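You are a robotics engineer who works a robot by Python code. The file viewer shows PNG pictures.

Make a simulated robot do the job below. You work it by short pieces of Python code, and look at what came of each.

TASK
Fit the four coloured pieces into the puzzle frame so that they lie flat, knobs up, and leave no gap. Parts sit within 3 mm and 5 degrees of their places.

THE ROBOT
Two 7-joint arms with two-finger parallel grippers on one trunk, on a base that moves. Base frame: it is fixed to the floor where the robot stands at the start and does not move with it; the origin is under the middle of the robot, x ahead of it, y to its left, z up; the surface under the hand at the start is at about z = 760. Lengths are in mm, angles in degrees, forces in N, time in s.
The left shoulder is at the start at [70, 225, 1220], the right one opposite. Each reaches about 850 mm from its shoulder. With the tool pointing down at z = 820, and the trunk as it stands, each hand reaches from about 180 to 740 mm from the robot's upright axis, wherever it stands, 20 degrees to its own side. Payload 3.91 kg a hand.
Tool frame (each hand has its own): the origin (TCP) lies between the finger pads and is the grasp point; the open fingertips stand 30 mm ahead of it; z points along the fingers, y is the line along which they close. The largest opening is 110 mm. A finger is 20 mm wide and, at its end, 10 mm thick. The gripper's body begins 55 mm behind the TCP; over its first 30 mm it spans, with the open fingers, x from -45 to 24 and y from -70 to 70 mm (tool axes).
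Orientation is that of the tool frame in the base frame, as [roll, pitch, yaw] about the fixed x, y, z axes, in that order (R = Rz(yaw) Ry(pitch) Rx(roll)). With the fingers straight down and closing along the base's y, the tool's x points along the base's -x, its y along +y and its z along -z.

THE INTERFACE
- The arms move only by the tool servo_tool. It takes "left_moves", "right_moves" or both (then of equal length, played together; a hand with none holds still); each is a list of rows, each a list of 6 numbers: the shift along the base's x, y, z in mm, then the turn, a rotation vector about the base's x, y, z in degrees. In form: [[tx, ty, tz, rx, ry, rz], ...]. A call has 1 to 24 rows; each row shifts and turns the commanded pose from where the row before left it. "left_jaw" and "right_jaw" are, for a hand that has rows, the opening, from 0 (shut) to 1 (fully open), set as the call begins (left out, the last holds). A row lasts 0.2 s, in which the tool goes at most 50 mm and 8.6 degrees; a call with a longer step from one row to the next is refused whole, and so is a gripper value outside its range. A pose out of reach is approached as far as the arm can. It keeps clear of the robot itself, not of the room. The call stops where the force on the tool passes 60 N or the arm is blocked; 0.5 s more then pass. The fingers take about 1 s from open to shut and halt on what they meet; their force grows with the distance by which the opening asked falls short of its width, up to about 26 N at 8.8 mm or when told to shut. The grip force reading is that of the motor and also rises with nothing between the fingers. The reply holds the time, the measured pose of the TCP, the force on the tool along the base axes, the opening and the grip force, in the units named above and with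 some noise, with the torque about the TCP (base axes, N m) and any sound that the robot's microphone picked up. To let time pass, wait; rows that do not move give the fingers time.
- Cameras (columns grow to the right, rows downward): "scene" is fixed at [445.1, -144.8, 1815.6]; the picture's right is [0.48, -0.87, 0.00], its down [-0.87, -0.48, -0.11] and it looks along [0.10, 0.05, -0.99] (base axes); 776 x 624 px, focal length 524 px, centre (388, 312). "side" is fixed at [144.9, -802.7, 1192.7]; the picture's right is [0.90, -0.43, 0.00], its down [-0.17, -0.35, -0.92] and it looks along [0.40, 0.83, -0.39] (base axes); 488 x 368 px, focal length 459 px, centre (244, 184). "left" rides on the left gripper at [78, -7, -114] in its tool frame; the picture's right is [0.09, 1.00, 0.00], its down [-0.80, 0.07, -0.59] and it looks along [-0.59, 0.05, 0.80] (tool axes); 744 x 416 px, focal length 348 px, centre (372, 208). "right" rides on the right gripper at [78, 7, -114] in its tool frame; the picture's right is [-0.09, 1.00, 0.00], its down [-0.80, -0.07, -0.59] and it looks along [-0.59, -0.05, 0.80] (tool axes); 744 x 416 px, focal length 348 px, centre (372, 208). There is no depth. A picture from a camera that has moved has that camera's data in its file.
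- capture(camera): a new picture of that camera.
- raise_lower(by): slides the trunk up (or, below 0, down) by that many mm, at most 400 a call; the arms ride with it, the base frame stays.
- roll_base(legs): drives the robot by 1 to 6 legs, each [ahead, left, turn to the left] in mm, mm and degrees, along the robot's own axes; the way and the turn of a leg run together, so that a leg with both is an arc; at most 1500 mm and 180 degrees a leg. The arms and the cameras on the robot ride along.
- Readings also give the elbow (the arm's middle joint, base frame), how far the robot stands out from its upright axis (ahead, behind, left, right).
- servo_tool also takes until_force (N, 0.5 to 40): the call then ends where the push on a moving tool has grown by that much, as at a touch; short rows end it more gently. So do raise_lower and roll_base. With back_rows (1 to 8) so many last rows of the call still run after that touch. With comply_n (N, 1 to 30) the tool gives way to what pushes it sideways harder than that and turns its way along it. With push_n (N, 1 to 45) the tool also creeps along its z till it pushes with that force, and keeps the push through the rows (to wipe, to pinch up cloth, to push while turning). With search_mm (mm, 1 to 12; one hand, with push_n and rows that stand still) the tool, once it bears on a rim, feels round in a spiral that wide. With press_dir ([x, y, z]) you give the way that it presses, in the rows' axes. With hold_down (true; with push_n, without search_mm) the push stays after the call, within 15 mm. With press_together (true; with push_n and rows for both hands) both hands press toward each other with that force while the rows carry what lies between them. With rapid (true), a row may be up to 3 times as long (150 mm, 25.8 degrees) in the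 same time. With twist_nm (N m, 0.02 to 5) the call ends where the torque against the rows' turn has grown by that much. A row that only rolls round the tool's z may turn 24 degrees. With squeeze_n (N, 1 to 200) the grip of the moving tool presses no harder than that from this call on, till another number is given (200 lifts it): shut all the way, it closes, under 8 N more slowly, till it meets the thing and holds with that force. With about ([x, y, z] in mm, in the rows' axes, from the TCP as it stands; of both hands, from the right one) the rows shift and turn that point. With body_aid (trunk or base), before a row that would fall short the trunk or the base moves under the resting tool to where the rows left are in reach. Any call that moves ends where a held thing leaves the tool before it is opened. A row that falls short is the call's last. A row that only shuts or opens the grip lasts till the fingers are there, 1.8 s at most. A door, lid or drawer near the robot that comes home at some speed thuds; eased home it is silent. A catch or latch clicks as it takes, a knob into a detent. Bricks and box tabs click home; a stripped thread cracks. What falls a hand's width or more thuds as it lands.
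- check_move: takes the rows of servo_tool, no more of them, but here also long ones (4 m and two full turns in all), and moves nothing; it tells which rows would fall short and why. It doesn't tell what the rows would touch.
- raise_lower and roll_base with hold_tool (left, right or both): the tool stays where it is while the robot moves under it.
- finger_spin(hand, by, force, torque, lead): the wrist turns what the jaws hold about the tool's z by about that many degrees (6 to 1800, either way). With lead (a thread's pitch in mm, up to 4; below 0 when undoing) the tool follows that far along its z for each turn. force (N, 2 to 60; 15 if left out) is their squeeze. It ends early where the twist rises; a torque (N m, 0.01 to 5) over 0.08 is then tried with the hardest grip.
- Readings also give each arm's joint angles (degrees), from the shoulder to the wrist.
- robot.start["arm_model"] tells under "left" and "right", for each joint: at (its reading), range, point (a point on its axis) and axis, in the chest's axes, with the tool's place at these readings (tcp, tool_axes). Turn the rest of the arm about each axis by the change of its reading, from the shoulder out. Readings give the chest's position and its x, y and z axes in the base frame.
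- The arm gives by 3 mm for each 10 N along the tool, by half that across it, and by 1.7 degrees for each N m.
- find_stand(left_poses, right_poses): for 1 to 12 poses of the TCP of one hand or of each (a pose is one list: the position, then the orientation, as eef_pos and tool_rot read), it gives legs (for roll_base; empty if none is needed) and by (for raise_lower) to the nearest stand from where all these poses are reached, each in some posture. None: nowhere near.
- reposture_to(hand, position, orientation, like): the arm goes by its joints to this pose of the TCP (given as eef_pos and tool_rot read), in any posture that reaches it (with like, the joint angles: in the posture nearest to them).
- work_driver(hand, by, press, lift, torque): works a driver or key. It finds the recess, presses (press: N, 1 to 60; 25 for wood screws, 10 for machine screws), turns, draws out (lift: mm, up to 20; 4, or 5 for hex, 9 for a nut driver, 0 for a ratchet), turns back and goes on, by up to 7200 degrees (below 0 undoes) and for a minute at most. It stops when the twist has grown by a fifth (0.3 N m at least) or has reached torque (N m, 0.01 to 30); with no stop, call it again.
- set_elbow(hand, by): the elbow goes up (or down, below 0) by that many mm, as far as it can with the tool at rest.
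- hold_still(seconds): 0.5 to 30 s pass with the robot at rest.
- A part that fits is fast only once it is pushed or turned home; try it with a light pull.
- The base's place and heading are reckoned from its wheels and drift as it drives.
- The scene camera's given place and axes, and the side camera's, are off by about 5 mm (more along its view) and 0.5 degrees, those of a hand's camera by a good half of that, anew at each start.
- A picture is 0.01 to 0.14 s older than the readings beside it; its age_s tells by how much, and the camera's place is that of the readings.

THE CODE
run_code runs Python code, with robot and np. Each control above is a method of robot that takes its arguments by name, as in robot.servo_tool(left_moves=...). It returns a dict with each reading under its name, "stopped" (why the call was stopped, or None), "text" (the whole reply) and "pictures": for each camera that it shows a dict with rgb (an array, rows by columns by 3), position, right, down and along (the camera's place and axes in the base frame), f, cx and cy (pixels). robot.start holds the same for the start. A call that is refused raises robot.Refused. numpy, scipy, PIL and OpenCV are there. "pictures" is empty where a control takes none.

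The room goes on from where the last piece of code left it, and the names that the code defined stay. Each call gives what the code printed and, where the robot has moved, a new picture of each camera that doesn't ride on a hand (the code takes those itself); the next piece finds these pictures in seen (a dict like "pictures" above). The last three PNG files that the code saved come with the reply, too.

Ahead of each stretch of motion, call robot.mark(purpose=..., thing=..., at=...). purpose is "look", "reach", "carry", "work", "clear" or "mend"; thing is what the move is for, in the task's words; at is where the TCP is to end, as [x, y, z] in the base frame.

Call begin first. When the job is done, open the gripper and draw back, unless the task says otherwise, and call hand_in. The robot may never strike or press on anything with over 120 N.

Request:
begin()

```text
The code runs in /workdir/runs/start0.
clock: 0.0
left_eef_pos: [495.2, 163.8, 1001.7]
left_tool_rot: [-180.0, -0.1, 180.0]
left_wrist_force: [0.2, 0.9, 0.4]
left_torque: [0.02, -0.02, 0.02]
left_width: 110.1
left_grip_force: 0.1
left_joint angles: [107.9, 36.6, -105.1, 97.9, -83.8, 13.4, 150.2]
left_elbow: [310.4, 391.2, 1289.7]
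right_eef_pos: [426.4, -209.6, 1104.5]
right_tool_rot: [-180.0, 0.0, -180.0]
right_wrist_force: [-0.5, 0.3, -0.5]
right_torque: [0.03, 0.0, -0.01]
right_width: 109.8
right_grip_force: 0.2
right_joint angles: [-25.8, 143.3, 39.3, 118.0, -64.1, 39.5, 157.9]
right_elbow: [193.5, -393.9, 1437.9]
trunk travel left (down, up): [-715.0, 225.0]
robot x, y, heading: [0.4, 2.1, -0.2]
stands out: [546.0, 265.0, 462.0, 472.0]
chest position: [4.5, 0.2, 1219.5]
chest axes: [[1.0, 0.0, -0.004], [0.0, 1.0, 0.0001], [0.004, -0.0001, 1.0]]
at 0 s; pictures: scene, side
```

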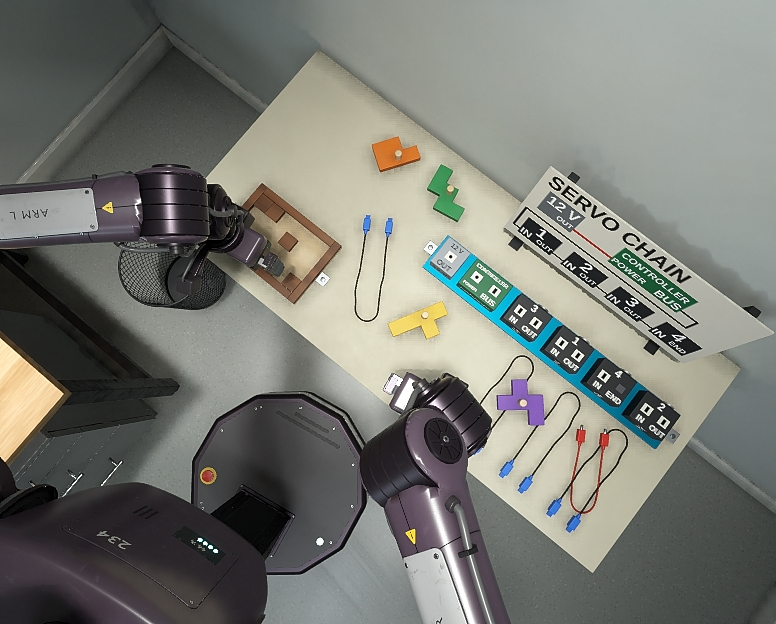

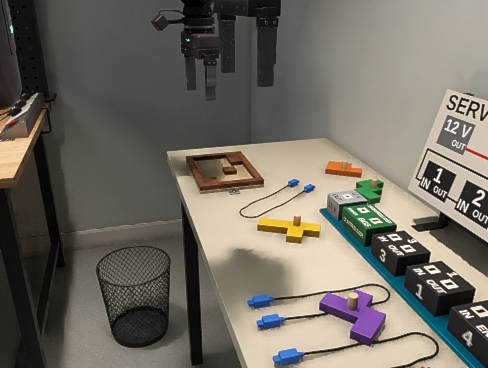

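```python
from PIL import Image
import cv2, os
P0={}
for c in ['scene','side','left','right']:
    r=robot.capture(camera=c)
    P0[c]=r['pictures'][c]
    print(c,{k:v for k,v in P0[c].items() if k!='rgb'})
def save(a,name,s=1):
    im=Image.fromarray(np.asarray(a).astype(np.uint8))
    if s!=1: im=im.resize((int(im.width*s),int(im.height*s)),Image.LANCZOS)
    im.save(name)
save(P0['left']['rgb'],'l0.png',2)
save(P0['right']['rgb'],'r0.png',2)
save(P0['scene']['rgb'][110:450,220:580],'s0.png',4)
print(os.getcwd())
print(robot.start.keys())
```

```text
scene {'position': array([ 445.1, -144.8, 1815.6]), 'right': array([ 0.485 , -0.8745,  0.    ]), 'down': array([-0.869 , -0.4819, -0.1124]), 'along': array([ 0.0983,  0.0545, -0.9937]), 'f': 523.9, 'cx': 388.0, 'cy': 312.0, 'age_s': 0.08}
side {'position': array([ 144.9, -802.7, 1192.7]), 'right': array([ 0.9029, -0.4299,  0.    ]), 'down': array([-0.1683, -0.3535, -0.9202]), 'along': array([ 0.3956,  0.8308, -0.3915]), 'f': 459.2, 'cx': 244.0, 'cy': 184.0, 'age_s': 0.108}
left {'position': array([ 418.2,  158.1, 1116.2]), 'right': array([-8.630e-02,  9.963e-01, -6.000e-04]), 'down': array([0.802 , 0.0699, 0.5933]), 'along': array([ 0.5911,  0.0507, -0.805 ]), 'f': 348.4, 'cx': 372.0, 'cy': 208.0, 'age_s': 0.038}
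right {'position': array([ 348. , -204.4, 1216.9]), 'right': array([ 0.0893,  0.9961, -0.    ]), 'down': array([ 0.8011, -0.0718,  0.5941]), 'along': array([ 0.5918, -0.053 , -0.8044]), 'f': 348.4, 'cx': 372.0, 'cy': 208.0, 'age_s': 0.038}
/workdir/runs/start0
dict_keys(['stopped', 'text', 'clock', 'left_eef_pos', 'left_tool_rot', 'left_wrist_force', 'left_torque', 'left_width', 'left_grip_force', 'left_joint angles', 'left_elbow', 'right_eef_pos', 'right_tool_rot', 'right_wrist_force', 'right_torque', 'right_width', 'right_grip_force', 'right_joint angles', 'right_elbow', 'trunk travel left (down, up)', 'robot x, y, heading', 'stands out', 'chest position', 'chest axes', 'pictures', 'arm_model'])
at 0 s; pictures: l0.png, r0.png, s0.png
```

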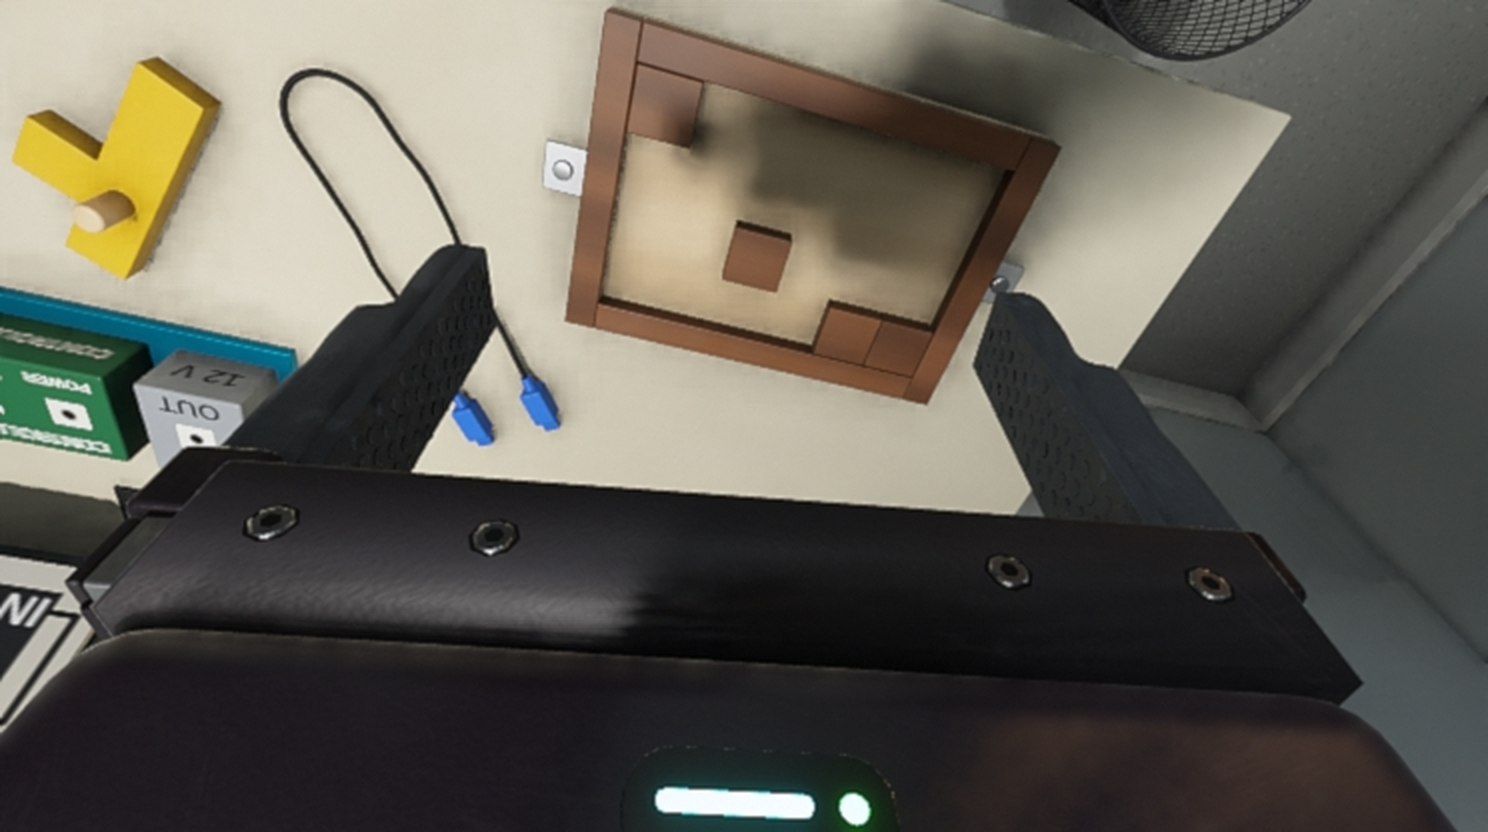

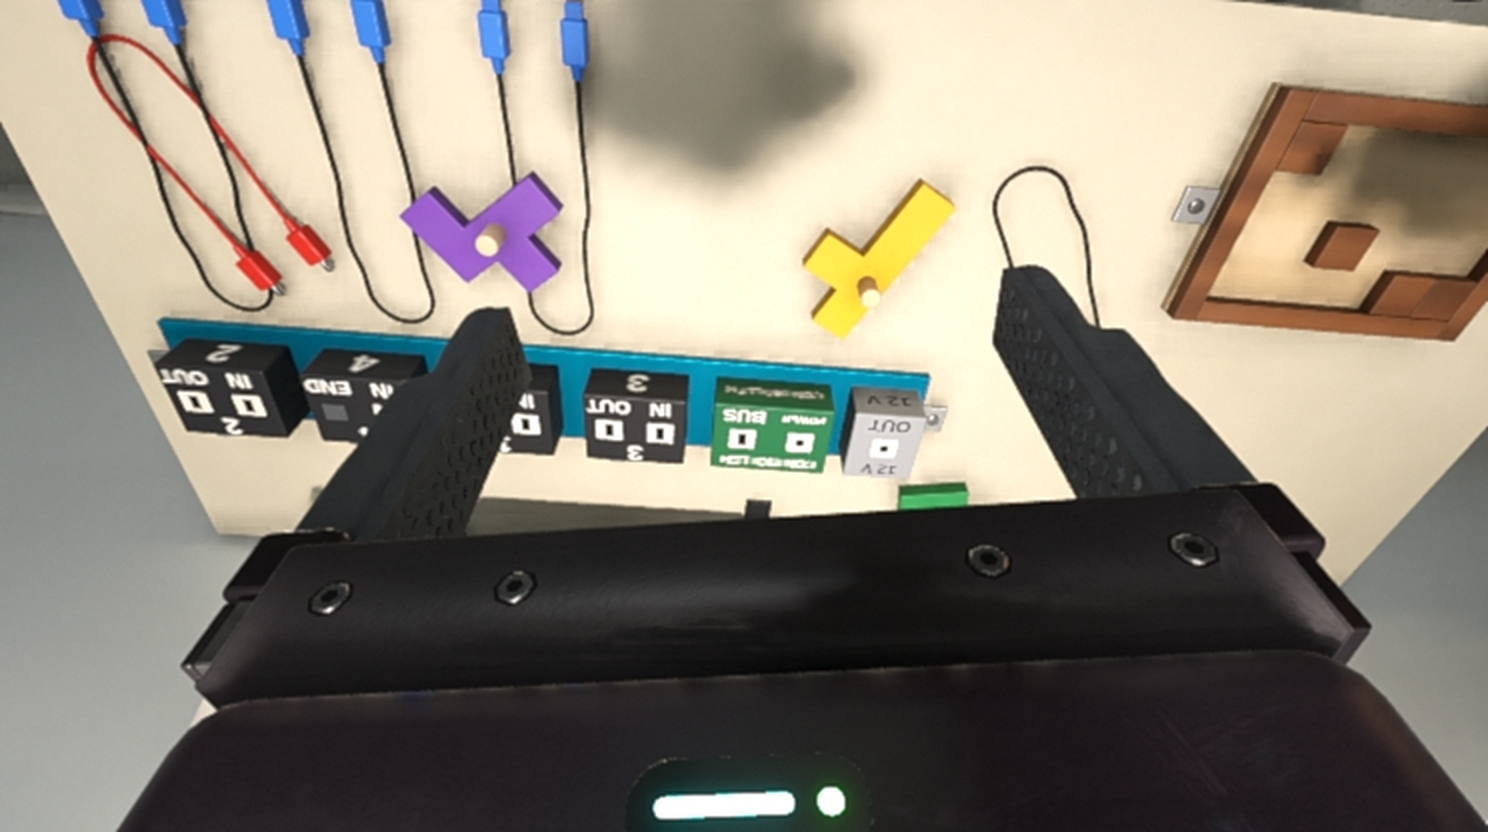

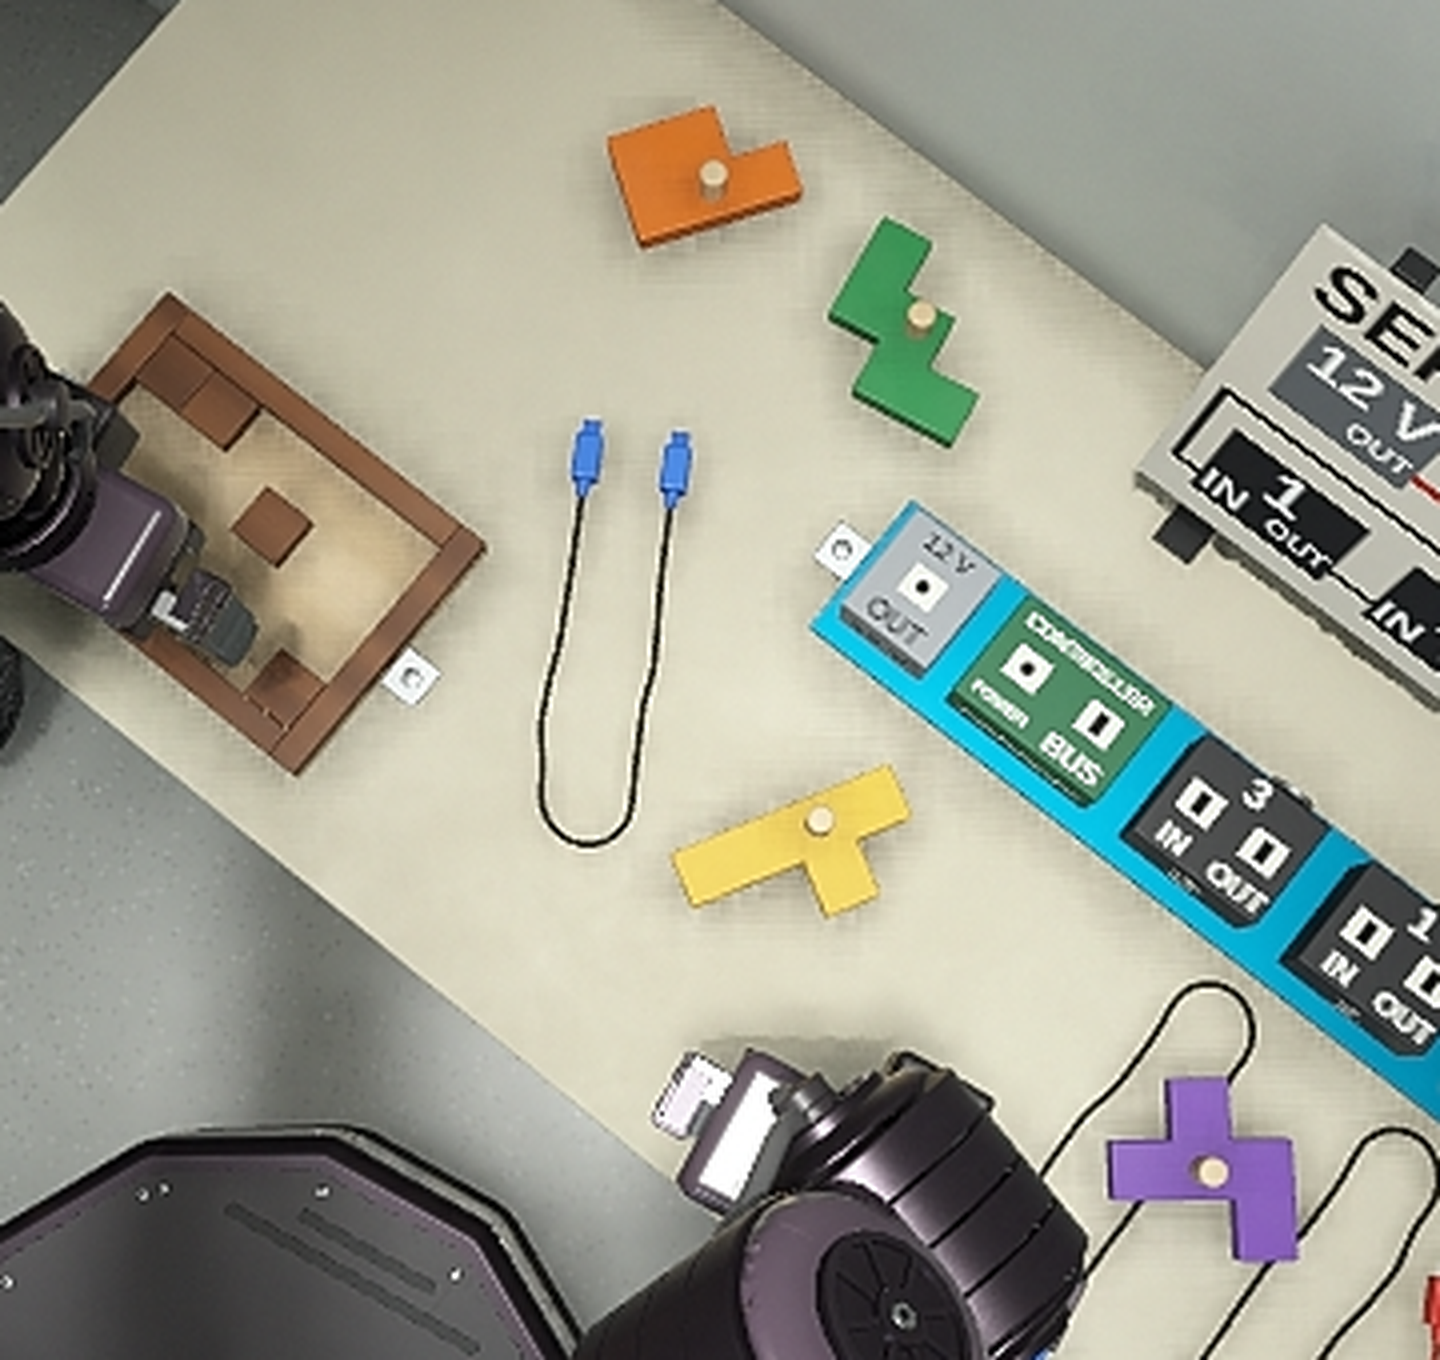

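```python
def cap(c,n=4):
    ps=[robot.capture(camera=c)['pictures'][c] for i in range(n)]
    p=dict(ps[0])
    p['rgb']=np.mean([q['rgb'].astype(float) for q in ps],0)
    for k in ['position','right','down','along']:
        p[k]=np.mean([q[k] for q in ps],0)
    return p
def proj(p,X):
    X=np.asarray(X,float)-p['position']
    z=X@p['along']
    return np.stack([p['cx']+p['f']*(X@p['right'])/z,p['cy']+p['f']*(X@p['down'])/z],-1)
def ray(p,uv):
    uv=np.asarray(uv,float)
    return p['along']+((uv[...,0:1]-p['cx'])*p['right']+(uv[...,1:2]-p['cy'])*p['down'])/p['f']
def unproj(p,uv,z):
    d=ray(p,uv)
    return p['position']+d*((z-p['position'][2])/d[...,2:3])
def tri(obs):
    A=np.zeros((3,3));b=np.zeros(3)
    for p,uv in obs:
        d=ray(p,uv);d/=np.linalg.norm(d);M=np.eye(3)-np.outer(d,d);A+=M;b+=M@p['position']
    X=np.linalg.solve(A,b)
    return X,[np.round(proj(p,X)-uv,1) for p,uv in obs]
def rect(p,z,x0,x1,y0,y1,s=4,grid=0):
    # top view: up = +x, left = +y
    xs=x1-(np.arange(int((x1-x0)*s))+.5)/s; ys=y1-(np.arange(int((y1-y0)*s))+.5)/s
    X,Y=np.meshgrid(xs,ys,indexing='ij')
    uv=proj(p,np.stack([X,Y,np.full_like(X,z)],-1)).astype(np.float32)-0.5
    im=cv2.remap(p['rgb'].astype(np.float32),uv[...,0],uv[...,1],cv2.INTER_CUBIC)
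    im=np.clip(im,0,255).astype(np.uint8).copy()
    if grid:
        for x in np.arange(np.ceil(x0/grid)*grid,x1,grid):
            r=int((x1-x)*s); cv2.line(im,(0,r),(14,r),(255,0,0),1); cv2.putText(im,str(int(x)),(16,r+4),0,0.45,(255,0,0),1)
            for y in np.arange(np.ceil(y0/grid)*grid,y1,grid):
                cv2.circle(im,(int((y1-y)*s),r),1,(255,0,0),-1)
        for y in np.arange(np.ceil(y0/grid)*grid,y1,grid):
            c=int((y1-y)*s); cv2.line(im,(c,0),(c,14),(255,0,0),1); cv2.putText(im,str(int(y)),(c-14,28),0,0.45,(255,0,0),1)
    return im
A0={c:cap(c,6) for c in ['scene','side','left','right']}
for c in A0: print(c,A0[c]['position'],A0[c]['along'])
save(rect(A0['scene'],772,350,950,-450,400,1.6,50),'a.png')
save(rect(A0['left'],775,380,650,-150,350,3,50),'b.png')
save(rect(A0['right'],772,380,680,-420,280,2.2,50),'c.png')
```

```text
scene [ 445.1 -144.8 1815.6] [ 0.0983  0.0545 -0.9937]
side [ 144.9 -802.7 1192.7] [ 0.3956  0.8308 -0.3915]
left [ 418.2  158.1 1116.2] [ 0.5911  0.0507 -0.805 ]
right [ 348.  -204.4 1216.9] [ 0.5918 -0.053  -0.8044]
at 0 s; pictures: a.png, b.png, c.png
```

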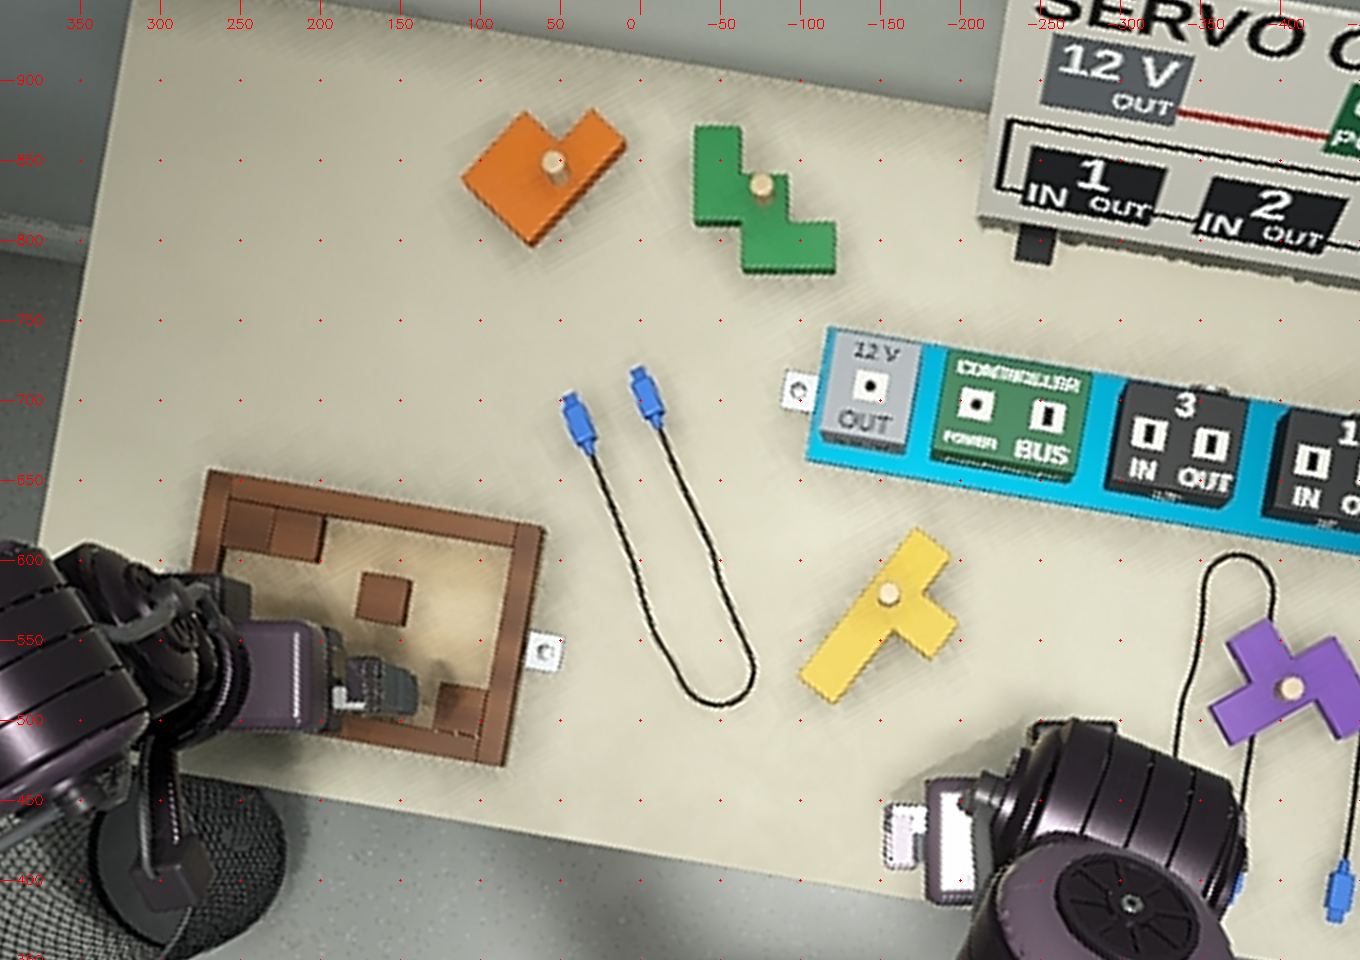

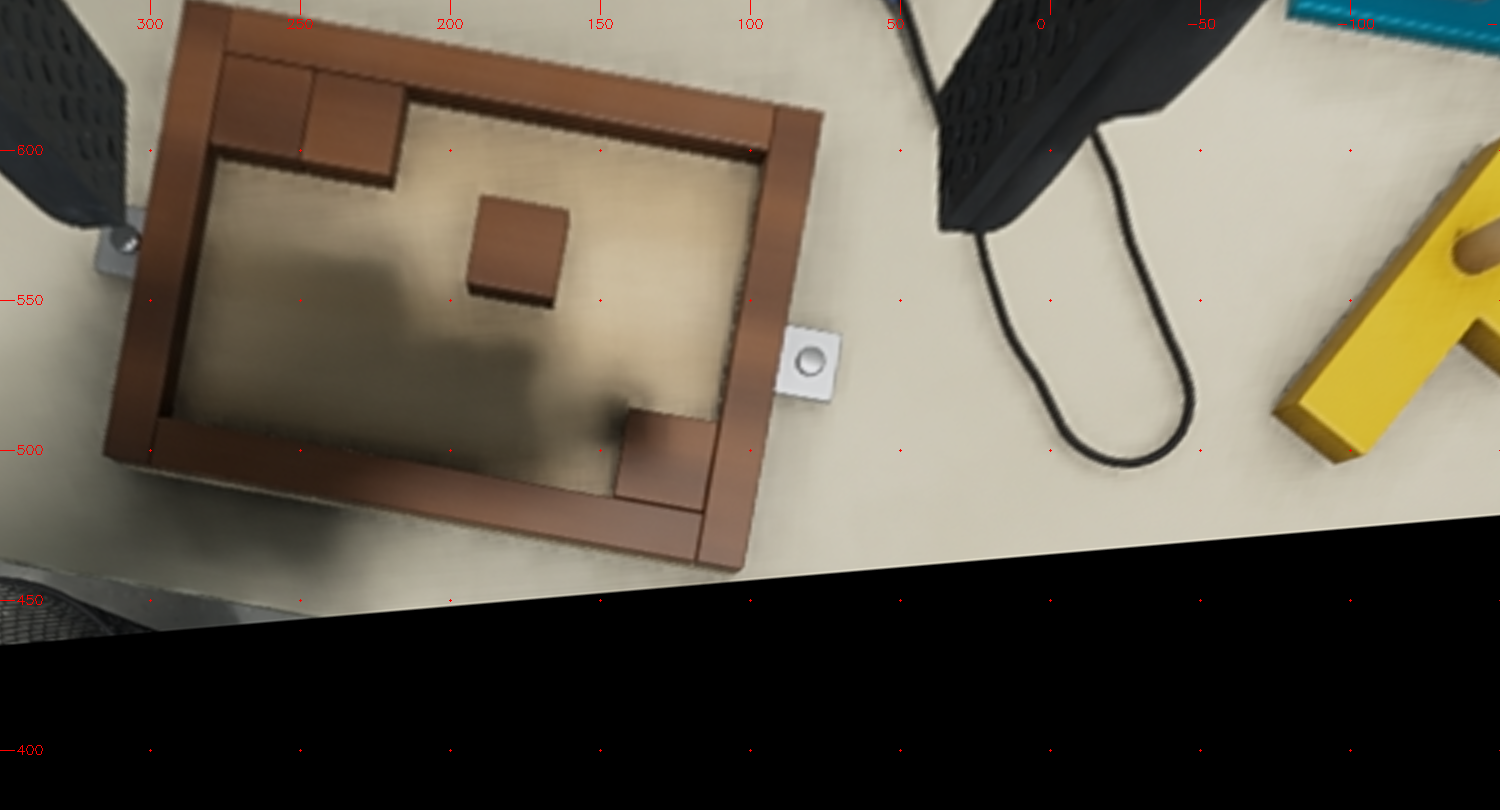

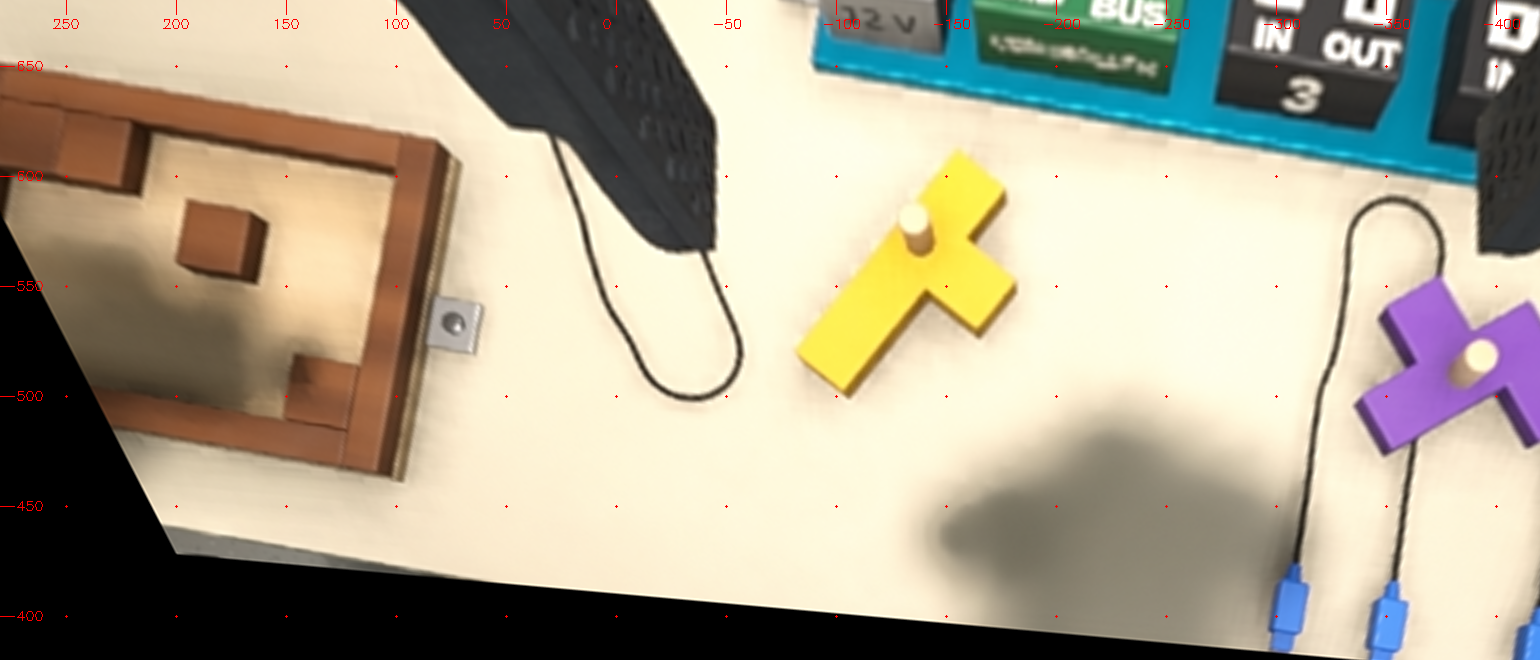

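```python
# cells in piece coords (u right, v up as seen from above), knob cell at the origin
SH={'green':[(-1,1),(-1,0),(0,0),(0,-1),(1,-1)],
    'yellow':[(0,1),(0,0),(1,0),(0,-1),(0,-2)],
    'orange':[(-1,1),(0,1),(-1,0),(0,0),(1,0)],
    'purple':[(0,1),(-1,0),(0,0),(1,0),(1,-1)]}
blocked={(0,3),(1,3),(3,2),(5,0)}
free={(i,j) for i in range(6) for j in range(4)}-blocked
def rotc(cs,k):
    for _ in range(k): cs=[(-v,u) for u,v in cs]
    return cs
sols=[]
def rec(names,fr,acc):
    if not names: sols.append(acc);return
    n=names[0]
    for k in range(4):
        for (i,j) in fr:
            cs={(i+u,j+v) for u,v in rotc(SH[n],k)}
            if cs<=fr: rec(names[1:],fr-cs,{**acc,n:(i,j,k)})
rec(list(SH),free,{})
for s in sols:
    print(s)
    g=[['X']*6 for _ in range(4)]
    for n,(i,j,k) in s.items():
        for u,v in rotc(SH[n],k): g[j+v][i+u]=n[0].upper() if (u,v)==(0,0) else n[0]
    for row in g[::-1]: print(' '.join(row))
save(A0['side']['rgb'][135:355,170:410],'a.png',6)
save(A0['left']['rgb'][15:150,0:125],'b.png',8)
save(A0['right']['rgb'][70:180,190:490],'c.png',5)
```

```text
{'green': (4, 1, 1), 'yellow': (4, 3, 3), 'orange': (0, 1, 3), 'purple': (2, 1, 3)}
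X X y y Y y
o o p X y g
O o P p G g
o p p g g X
at 0 s; pictures: a.png, b.png, c.png
```

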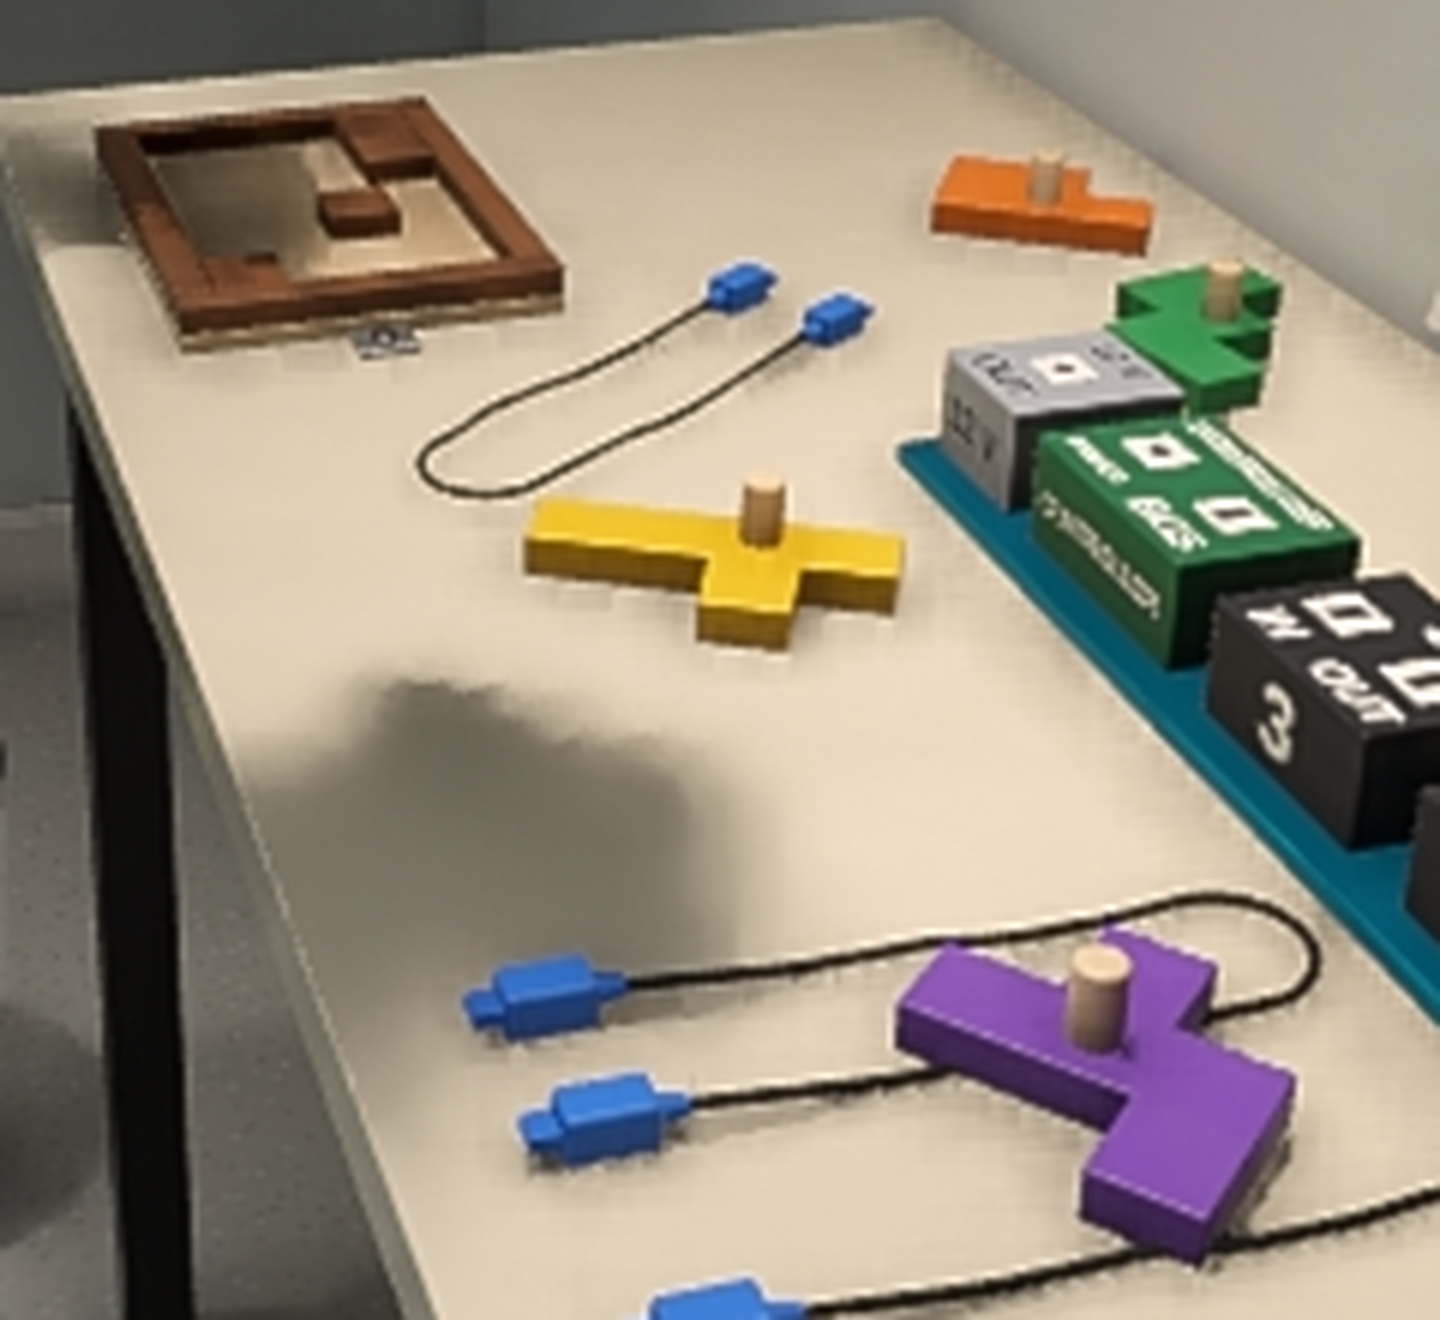

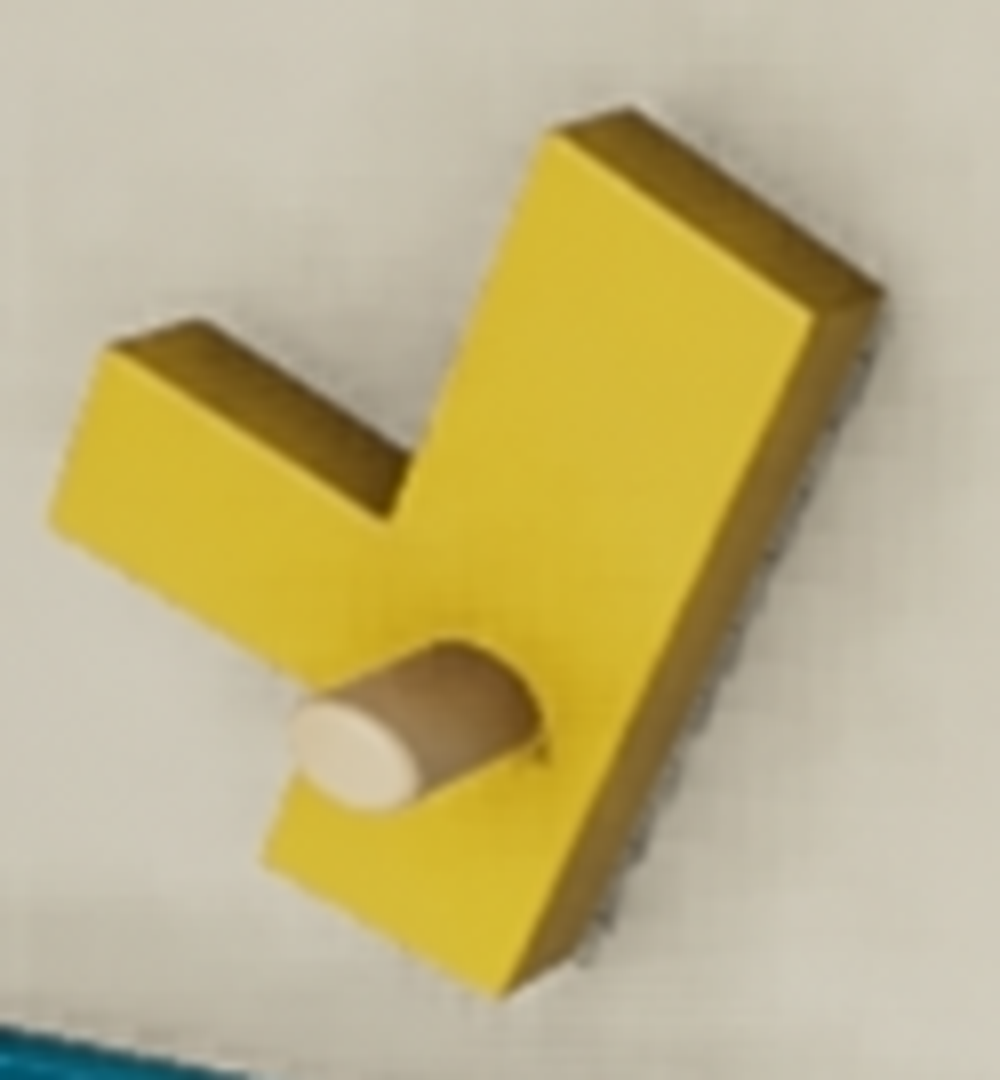

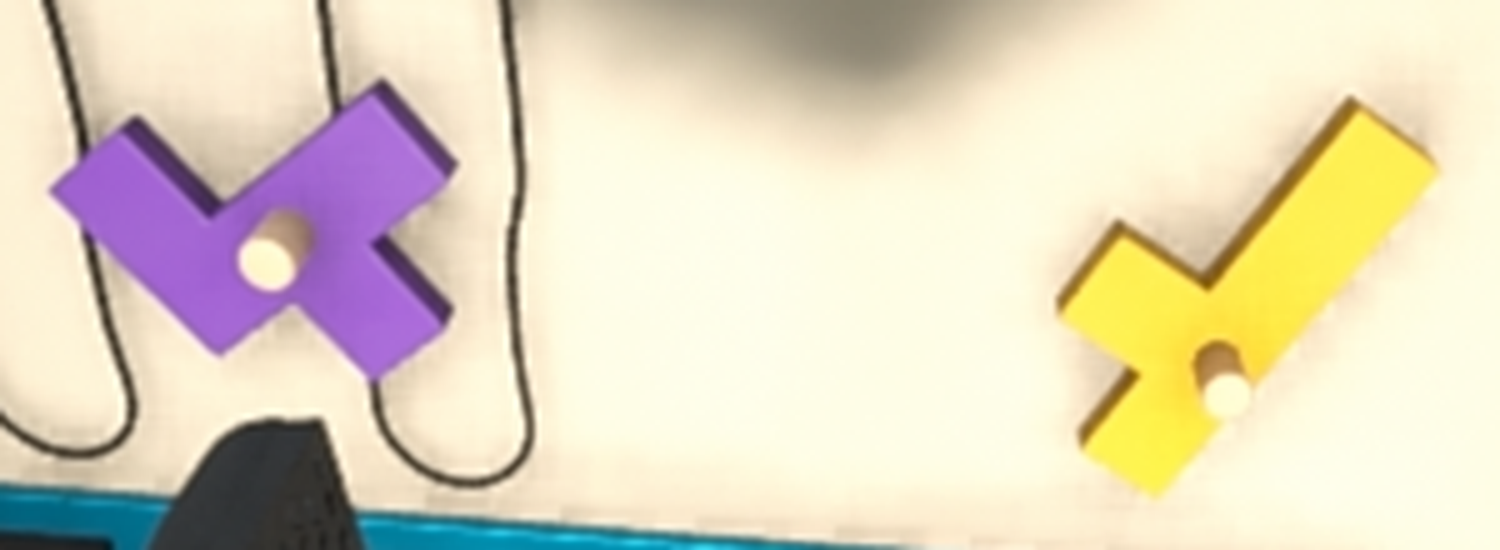

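```python
from scipy.spatial.transform import Rotation as Ro
from scipy.optimize import least_squares
from scipy.ndimage import map_coordinates
SOL=sols[0]
def outline(cells):
    cs=set(cells);E={}
    for (i,j) in cs:
        if (i,j-1) not in cs: E[(i-.5,j-.5)]=(i+.5,j-.5)
        if (i+1,j) not in cs: E[(i+.5,j-.5)]=(i+.5,j+.5)
        if (i,j+1) not in cs: E[(i+.5,j+.5)]=(i-.5,j+.5)
        if (i-1,j) not in cs: E[(i-.5,j+.5)]=(i-.5,j-.5)
    p=min(E);L=[p]
    while E[L[-1]]!=p: L.append(E[L[-1]])
    L=np.array(L);V=[];N=[]
    for k in range(len(L)):
        a=L[k]-L[k-1];b=L[(k+1)%len(L)]-L[k]
        if abs(a@b)<.5: V.append(L[k]);N.append(np.array([a[1]+b[1],-a[0]-b[0]]))
    return np.array(V),np.array(N)   # ccw corners, outward diagonal
OUT={n:outline(SH[n]) for n in SH}
def poseT(q):  # x,y,z,yaw,tx,ty
    R=(Ro.from_rotvec([q[4],q[5],0],degrees=True)*Ro.from_euler('z',q[3],degrees=True)).as_matrix()
    return R,np.array(q[:3],float)
def corr(p,e):  # camera with mount error e (own axes)
    M=np.stack([p['right'],p['down'],p['along']],1)
    U,_,Vt=np.linalg.svd(M);M=U@Vt
    q=dict(p);q['position']=p['position']+M@e[:3]
    M2=M@Ro.from_rotvec(e[3:6],degrees=True).as_matrix()
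    q['right'],q['down'],q['along']=M2.T
    return q
def pc(n,cu,G,z):
    V,N=OUT[n];k=np.argmin(np.abs(V-cu).sum(1));assert np.abs(V[k]-cu).sum()<.01,(n,cu)
    return np.r_[V[k]*G['c'][0]-N[k]*G['g'][0],z]
G={'c':[30.],'g':[.6],'t':[14.],'kr':[7.],'kh':[24.],'z0':[760.],'ff':[6.],'fh':[16.],'fw':[16.],'fg':[.5],'bg':[.5],
   'frame':[510,297,-99.3],'green':[815,-57,0,-90.5,0,0],'yellow':[568,-138,0,-127.7,0,0],'orange':[830,70,0,-43.6,0,0],'purple':[511,-386,2,-60.7,0,0],
   'e_scene':[0]*6,'e_side':[0]*6,'e_left':[0]*6,'e_right':[0]*6}
G={k:np.array(v,float) for k,v in G.items()}
def wp(G,n,X):
    if n=='frame': R,t=poseT([*G[n][:2],G['z0'][0],G[n][2],0,0])
    else: R,t=poseT(G[n]);t=t+[0,0,G['z0'][0]]
    return np.asarray(X)@R.T+t
def pt(G,n,key):
    c=G['c'][0]
    if n=='frame':
        w=G['fw'][0]+G['fg'][0]
        return wp(G,n,[[-w,6*c+w][key[0]],[-w,4*c+w][key[1]],G['fh'][0]*key[2]])
    if key=='k': return wp(G,n,[0,0,G['t'][0]+G['kh'][0]])
    return wp(G,n,pc(n,key[:2],G,G['t'][0]*key[2]))
M=[]
def add(cam,off,s,n,L):
    for key,u,v in L: M.append((cam,n,key,np.array([off[0]+u/s,off[1]+v/s])))
add('left',(0,0),2,'frame',[((1,0,1),608,10),((0,0,1),1060,147),((0,1,1),927,404),((1,1,1),566,321)])
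add('right',(0,0),2,'frame',[((1,0,1),1290,87),((1,1,1),1177,319)])
add('scene',(220,110),4,'frame',[((0,1,1),168,292),((1,1,1),486,545),((1,0,1),296,773)])
add('side',(170,135),6,'frame',[((0,0,1),95,131),((0,1,1),422,98),((1,1,1),563,265),((1,0,1),180,308),((1,0,0),184,350),((1,1,0),562,306)])
add('left',(0,15),8,'yellow',[((.5,-2.5,1),552,130),((-.5,-2.5,1),815,318),((-.5,-2.5,0),887,292),((.5,-2.5,0),632,104),((.5,-.5,1),388,522),((1.5,-.5,1),107,346),((1.5,.5,1),48,525),((.5,1.5,1),260,862),((-.5,1.5,1),500,1000),('k',355,755)])
add('right',(190,70),5,'yellow',[((.5,-2.5,1),1358,104),((-.5,-2.5,1),1440,170),((.5,-.5,1),1208,292),((1.5,-.5,1),1122,231),((1.5,.5,1),1060,316),((.5,1.5,1),1083,449),((-.5,1.5,1),1158,499),('k',1227,396)])
add('scene',(220,110),4,'yellow',[((.5,-2.5,1),693,906),((-.5,-2.5,1),670,854),((1.5,-.5,1),828,917),((1.5,.5,1),880,895),((.5,1.5,1),913,817),((-.5,1.5,1),890,765),('k',819,820)])
add('side',(170,135),6,'yellow',[((.5,-2.5,1),525,537),((.5,-2.5,0),525,573),((1.5,-.5,1),698,603),((1.5,.5,1),792,611),((1.5,.5,0),788,651),((.5,1.5,1),900,576),('k',765,482)])
add('right',(190,70),5,'purple',[((-1.5,-.5,1),372,89),((-1.5,.5,1),448,178),((-.5,1.5,1),444,326),((.5,1.5,1),372,382),((1.5,.5,1),218,357),((1.5,-1.5,1),48,190),((.5,-1.5,1),123,126),((.5,-.5,1),211,219),('k',267,262)])
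add('scene',(220,110),4,'purple',[((-1.5,-.5,1),1111,1198),((-1.5,.5,1),1109,1140),((-.5,1.5,1),1168,1079),((.5,1.5,1),1228,1078),((1.5,.5,1),1294,1138),((1.5,-1.5,1),1298,1260),((.5,-1.5,1),1236,1261),('k',1212,1171)])
add('side',(170,135),6,'purple',[((-1.5,-.5,1),897,1006),((-1.5,.5,1),948,941),((1.5,.5,1),1297,1078),((1.5,-1.5,1),1205,1213),((.5,-1.5,1),1083,1176),((1.5,-1.5,0),1198,1262),('k',1101,964)])
add('scene',(220,110),4,'green',[((-1.5,1.5,1),886,217),((-.5,1.5,1),932,242),((-1.5,-.5,1),830,314),((-.5,-1.5,1),854,391),((1.5,-1.5,1),951,443),((1.5,-.5,1),978,395),('k',922,314)])
add('side',(170,135),6,'green',[('k',1226,268)])
add('scene',(220,110),4,'orange',[((-1.5,1.5,1),608,138),((.5,1.5,1),713,106),((1.5,.5,1),786,141),((1.5,-.5,1),803,192),((-1.5,-.5,1),641,241),('k',713,174)])
add('side',(170,135),6,'orange',[('k',1047,156),((-1.5,-.5,1),932,203),((1.5,-.5,1),1150,222),((1.5,-.5,0),1145,254)])
SIG={'c':[2],'g':[.5],'t':[3],'kr':[1],'kh':[5],'z0':[3],'ff':[3],'fh':[4],'fw':[2],'fg':[.5],'bg':[.5],'frame':[50,50,10],
 'green':[50,50,0,10,0,0],'yellow':[50,50,0,10,0,0],'orange':[50,50,0,10,0,0],'purple':[50,50,3,10,4,4],
 'e_scene':[5,5,10,.5,.5,.5],'e_side':[5,5,10,.5,.5,.5],'e_left':[2.5,2.5,4,.3,.3,.3],'e_right':[2.5,2.5,4,.3,.3,.3]}
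PRI={k:v.copy() for k,v in G.items()}
def solve(G,resf,keys=None,loss='linear',nfev=30):
    idx=[(k,i) for k in (keys or SIG) for i,s in enumerate(SIG[k]) if s>0]
    def un(x):
        H={k:v.copy() for k,v in G.items()}
        for (k,i),v in zip(idx,x): H[k][i]=v
        return H
    x0=np.array([G[k][i] for k,i in idx]);pr=np.array([PRI[k][i] for k,i in idx]);sg=np.array([SIG[k][i] for k,i in idx])
    s=least_squares(lambda x:np.r_[resf(un(x)),(x-pr)/sg],x0,loss=loss,max_nfev=nfev)
    sd=np.sqrt(np.diag(np.linalg.inv(s.jac.T@s.jac)))
    SD={k:np.zeros(len(v)) for k,v in G.items()}
    for (k,i),v in zip(idx,sd): SD[k][i]=v
    return un(s.x),SD
def r1(H):
    C={c:corr(A0[c],H['e_'+c]) for c in A0}
    return np.concatenate([(proj(C[c],pt(H,n,k))-uv)/.4 for c,n,k,uv in M])
G,SD=solve(G,r1)
np.set_printoptions(precision=2,suppress=True,linewidth=160)
for k in G: print(k,G[k],SD[k])
r=r1(G).reshape(-1,2)*.4
print(r.std())
for m,e in zip(M,r):
    if np.abs(e).max()>.7: print(m,e)
print(robot.start['arm_model'])
```

```text
c [29.91] [0.18]
g [0.72] [0.09]
t [12.68] [0.34]
kr [7.] [1.]
kh [21.29] [0.34]
z0 [760.04] [2.3]
ff [6.] [3.]
fh [17.89] [0.68]
fw [15.39] [0.55]
fg [0.46] [0.49]
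bg [0.5] [0.5]
frame [509.49 292.51 -99.82] [2.5  2.67 0.18]
green [815.92 -62.75   0.   -90.45   0.     0.  ] [3.21 2.31 0.   0.41 0.   0.  ]
yellow [ 566.37 -140.49    0.   -128.57    0.      0.  ] [2.31 2.04 0.   0.2  0.   0.  ]
orange [830.39  65.64   0.   -43.53   0.     0.  ] [3.33 2.44 0.   0.47 0.   0.  ]
purple [ 507.37 -386.65   -0.23  -60.39   -0.63   -0.24] [2.34 2.75 0.68 0.25 0.38 0.47]
e_scene [-2.01 -0.3  -4.63 -0.1  -0.92  0.13] [3.83 3.74 4.71 0.21 0.22 0.17]
e_side [-4.79  1.71  1.95 -0.06 -0.04  0.01] [2.91 2.38 4.95 0.1  0.16 0.13]
e_left [-0.78 -0.74  3.35  0.13  0.03 -0.26] [2.11 1.92 2.24 0.18 0.15 0.15]
e_right [-0.02  1.83 -1.67  0.34 -0.23 -0.15] [1.95 1.89 2.42 0.2  0.18 0.16]
0.31798551474579967
('right', 'frame', (1, 1, 1), array([588.5, 159.5])) [-0.83 -0.48]
('scene', 'purple', (1.5, 0.5, 1), array([543.5, 394.5])) [-0.77  0.22]
('side', 'purple', (1.5, -1.5, 1), array([370.83, 337.17])) [0.1  0.96]
('side', 'purple', (0.5, -1.5, 1), array([350.5, 331. ])) [-0.27 -1.28]
{'left': {'at': [107.87, 36.64, -105.09, 97.95, -83.75, 13.41, 150.17], 'range': [[-66.0, 170.0], [-23.0, 147.0], [-147.0, 147.0], [2.0, 144.0], [-84.0, 84.0], [-115.0, 115.0], [-172.0, 172.0]], 'point': [[65.1, 155.2, 0.4], [65.1, 225.2, 0.4], [133.7, 278.9, 22.9], [306.4, 388.7, 73.8], [470.7, 156.2, 49.5], [486.3, 164.9, -23.4], [486.6, 164.8, -78.4]], 'axis': [[0.0, -1.0, 0.0001], [-0.3107, 0.0001, 0.9505], [-0.7626, -0.5969, -0.2492], [0.1523, 0.2087, -0.966], [-0.8422, -0.4841, -0.2374], [-0.4975, 0.8674, -0.0037], [-0.0067, 0.0004, 1.0]], 'slides': [False, False, False, False, False, False, False], 'tcp': [487.5, 164.8, -213.4], 'tool_axes': [[-1.0, -0.0001, -0.0067], [-0.0001, 1.0, -0.0004], [0.0067, -0.0004, -1.0]]}, 'right': {'at': [-25.85, 143.32, 39.32, 117.96,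 -64.08, 39.52, 157.91], 'range': [[-66.0, 170.0], [-23.0, 147.0], [-147.0, 147.0], [2.0, 144.0], [-84.0, 84.0], [-115.0, 115.0], [-172.0, 172.0]], 'point': [[65.1, -154.8, 0.5], [65.1, -224.8, 0.5], [96.3, -278.6, 65.6], [186.3, -393.9, 217.6], [371.0, -191.9, 135.5], [415.7, -209.9, 78.0], [416.1, -209.9, 23.0]], 'axis': [[0.0, -1.0, 0.0001], [-0.9017, 0.0001, 0.4324], [0.3467, -0.5973, 0.7232], [-0.3715, 0.6205, 0.6906], [0.7101, -0.2893, 0.6419], [0.3756, 0.9268, 0.0023], [0.0076, -0.0006, -1.0]], 'slides': [False, False, False, False, False, False, False], 'tcp': [417.1, -210.0, -112.0], 'tool_axes': [[-1.0, -0.0004, -0.0076], [-0.0004, 1.0, -0.0006], [0.0076, -0.0006, -1.0]]}}
at 0 s; pictures: none, as the robot has not moved
```

```python
Cs=corr(A0['scene'],G['e_scene']);Cd=corr(A0['side'],G['e_side'])
print('wall foot',unproj(Cs,np.array([[170,45],[260,113],[690,453],[776,510]]),0))
print('table',unproj(Cs,np.array([[318,51],[741,366],[592,573],[300,332]]),760))
print('sign tl',tri([(Cs,np.array([551,166.])),(Cd,np.array([448,90.]))]))
print('sign bl',tri([(Cs,np.array([504,228.])),(Cd,np.array([409,186.]))]))
print('leg',unproj(Cd,np.array([[197,364.]]),0),'bin',unproj(Cd,np.array([[140,330.]]),0))
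def ori(psi): return [180,0,((180+psi+180)%360)-180]
def tgt(G,n):
    i,j,k=SOL[n];c=G['c'][0]
    return wp(G,'frame',[(i+.5)*c,(j+.5)*c,G['ff'][0]]),G['frame'][2]+90*k
wrap=lambda a:(a+180)%360-180
for n in SH:
    p,a=tgt(G,n);print(n,G[n][:2],p,wrap(a-G[n][3]))
Lp=[[830,66,805]+ori(0),[830,66,880]+ori(0),[816,-63,805]+ori(-100),[816,-63,890]+ori(-100),[551,270,811]+ori(-146),[531,152,811]+ori(-20)]
Rp=[[566,-140,805]+ori(120),[590,142,811]+ori(60),[507,-387,805]+ori(180),[541,211,811]+ori(50)]
print(robot.find_stand(left_poses=Lp,right_poses=Rp)['text'])
```

```text
wall foot [[ 1090.98  1179.43     0.  ]
 [ 1022.23   747.31     0.  ]
 [  680.2  -1140.25     0.  ]
 [  650.57 -1466.53     0.  ]]
table [[ 962.16  336.48  760.  ]
 [ 783.85 -739.18  760.  ]
 [ 287.26 -657.75  760.  ]
 [ 416.6    65.87  760.  ]]
sign tl (array([ 841.76, -200.53, 1018.82]), [array([-1.1,  0.4]), array([ 1. , -0.3])])
sign bl (array([ 783.42, -193.72,  834.43]), [array([ 0.9, -0.4]), array([-1. ,  0.2])])
leg [[514.3  363.61   0.  ]] bin [[378.31 617.61   0.  ]]
green [815.92 -62.75] [530.75 152.24 766.04] 80.62850875650713
yellow [ 566.37 -140.49] [589.69 142.04 766.04] -61.25152748790572
orange [830.39  65.64] [551.15 270.13 766.04] -146.2876787395935
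purple [ 507.37 -386.65] [540.95 211.18 766.04] -129.42848906627881
legs: [[450.0, 75.0, 0.0], [0.0, 0.0, -15.0]]
by: 100.0
at 0 s; pictures: scene, side
```

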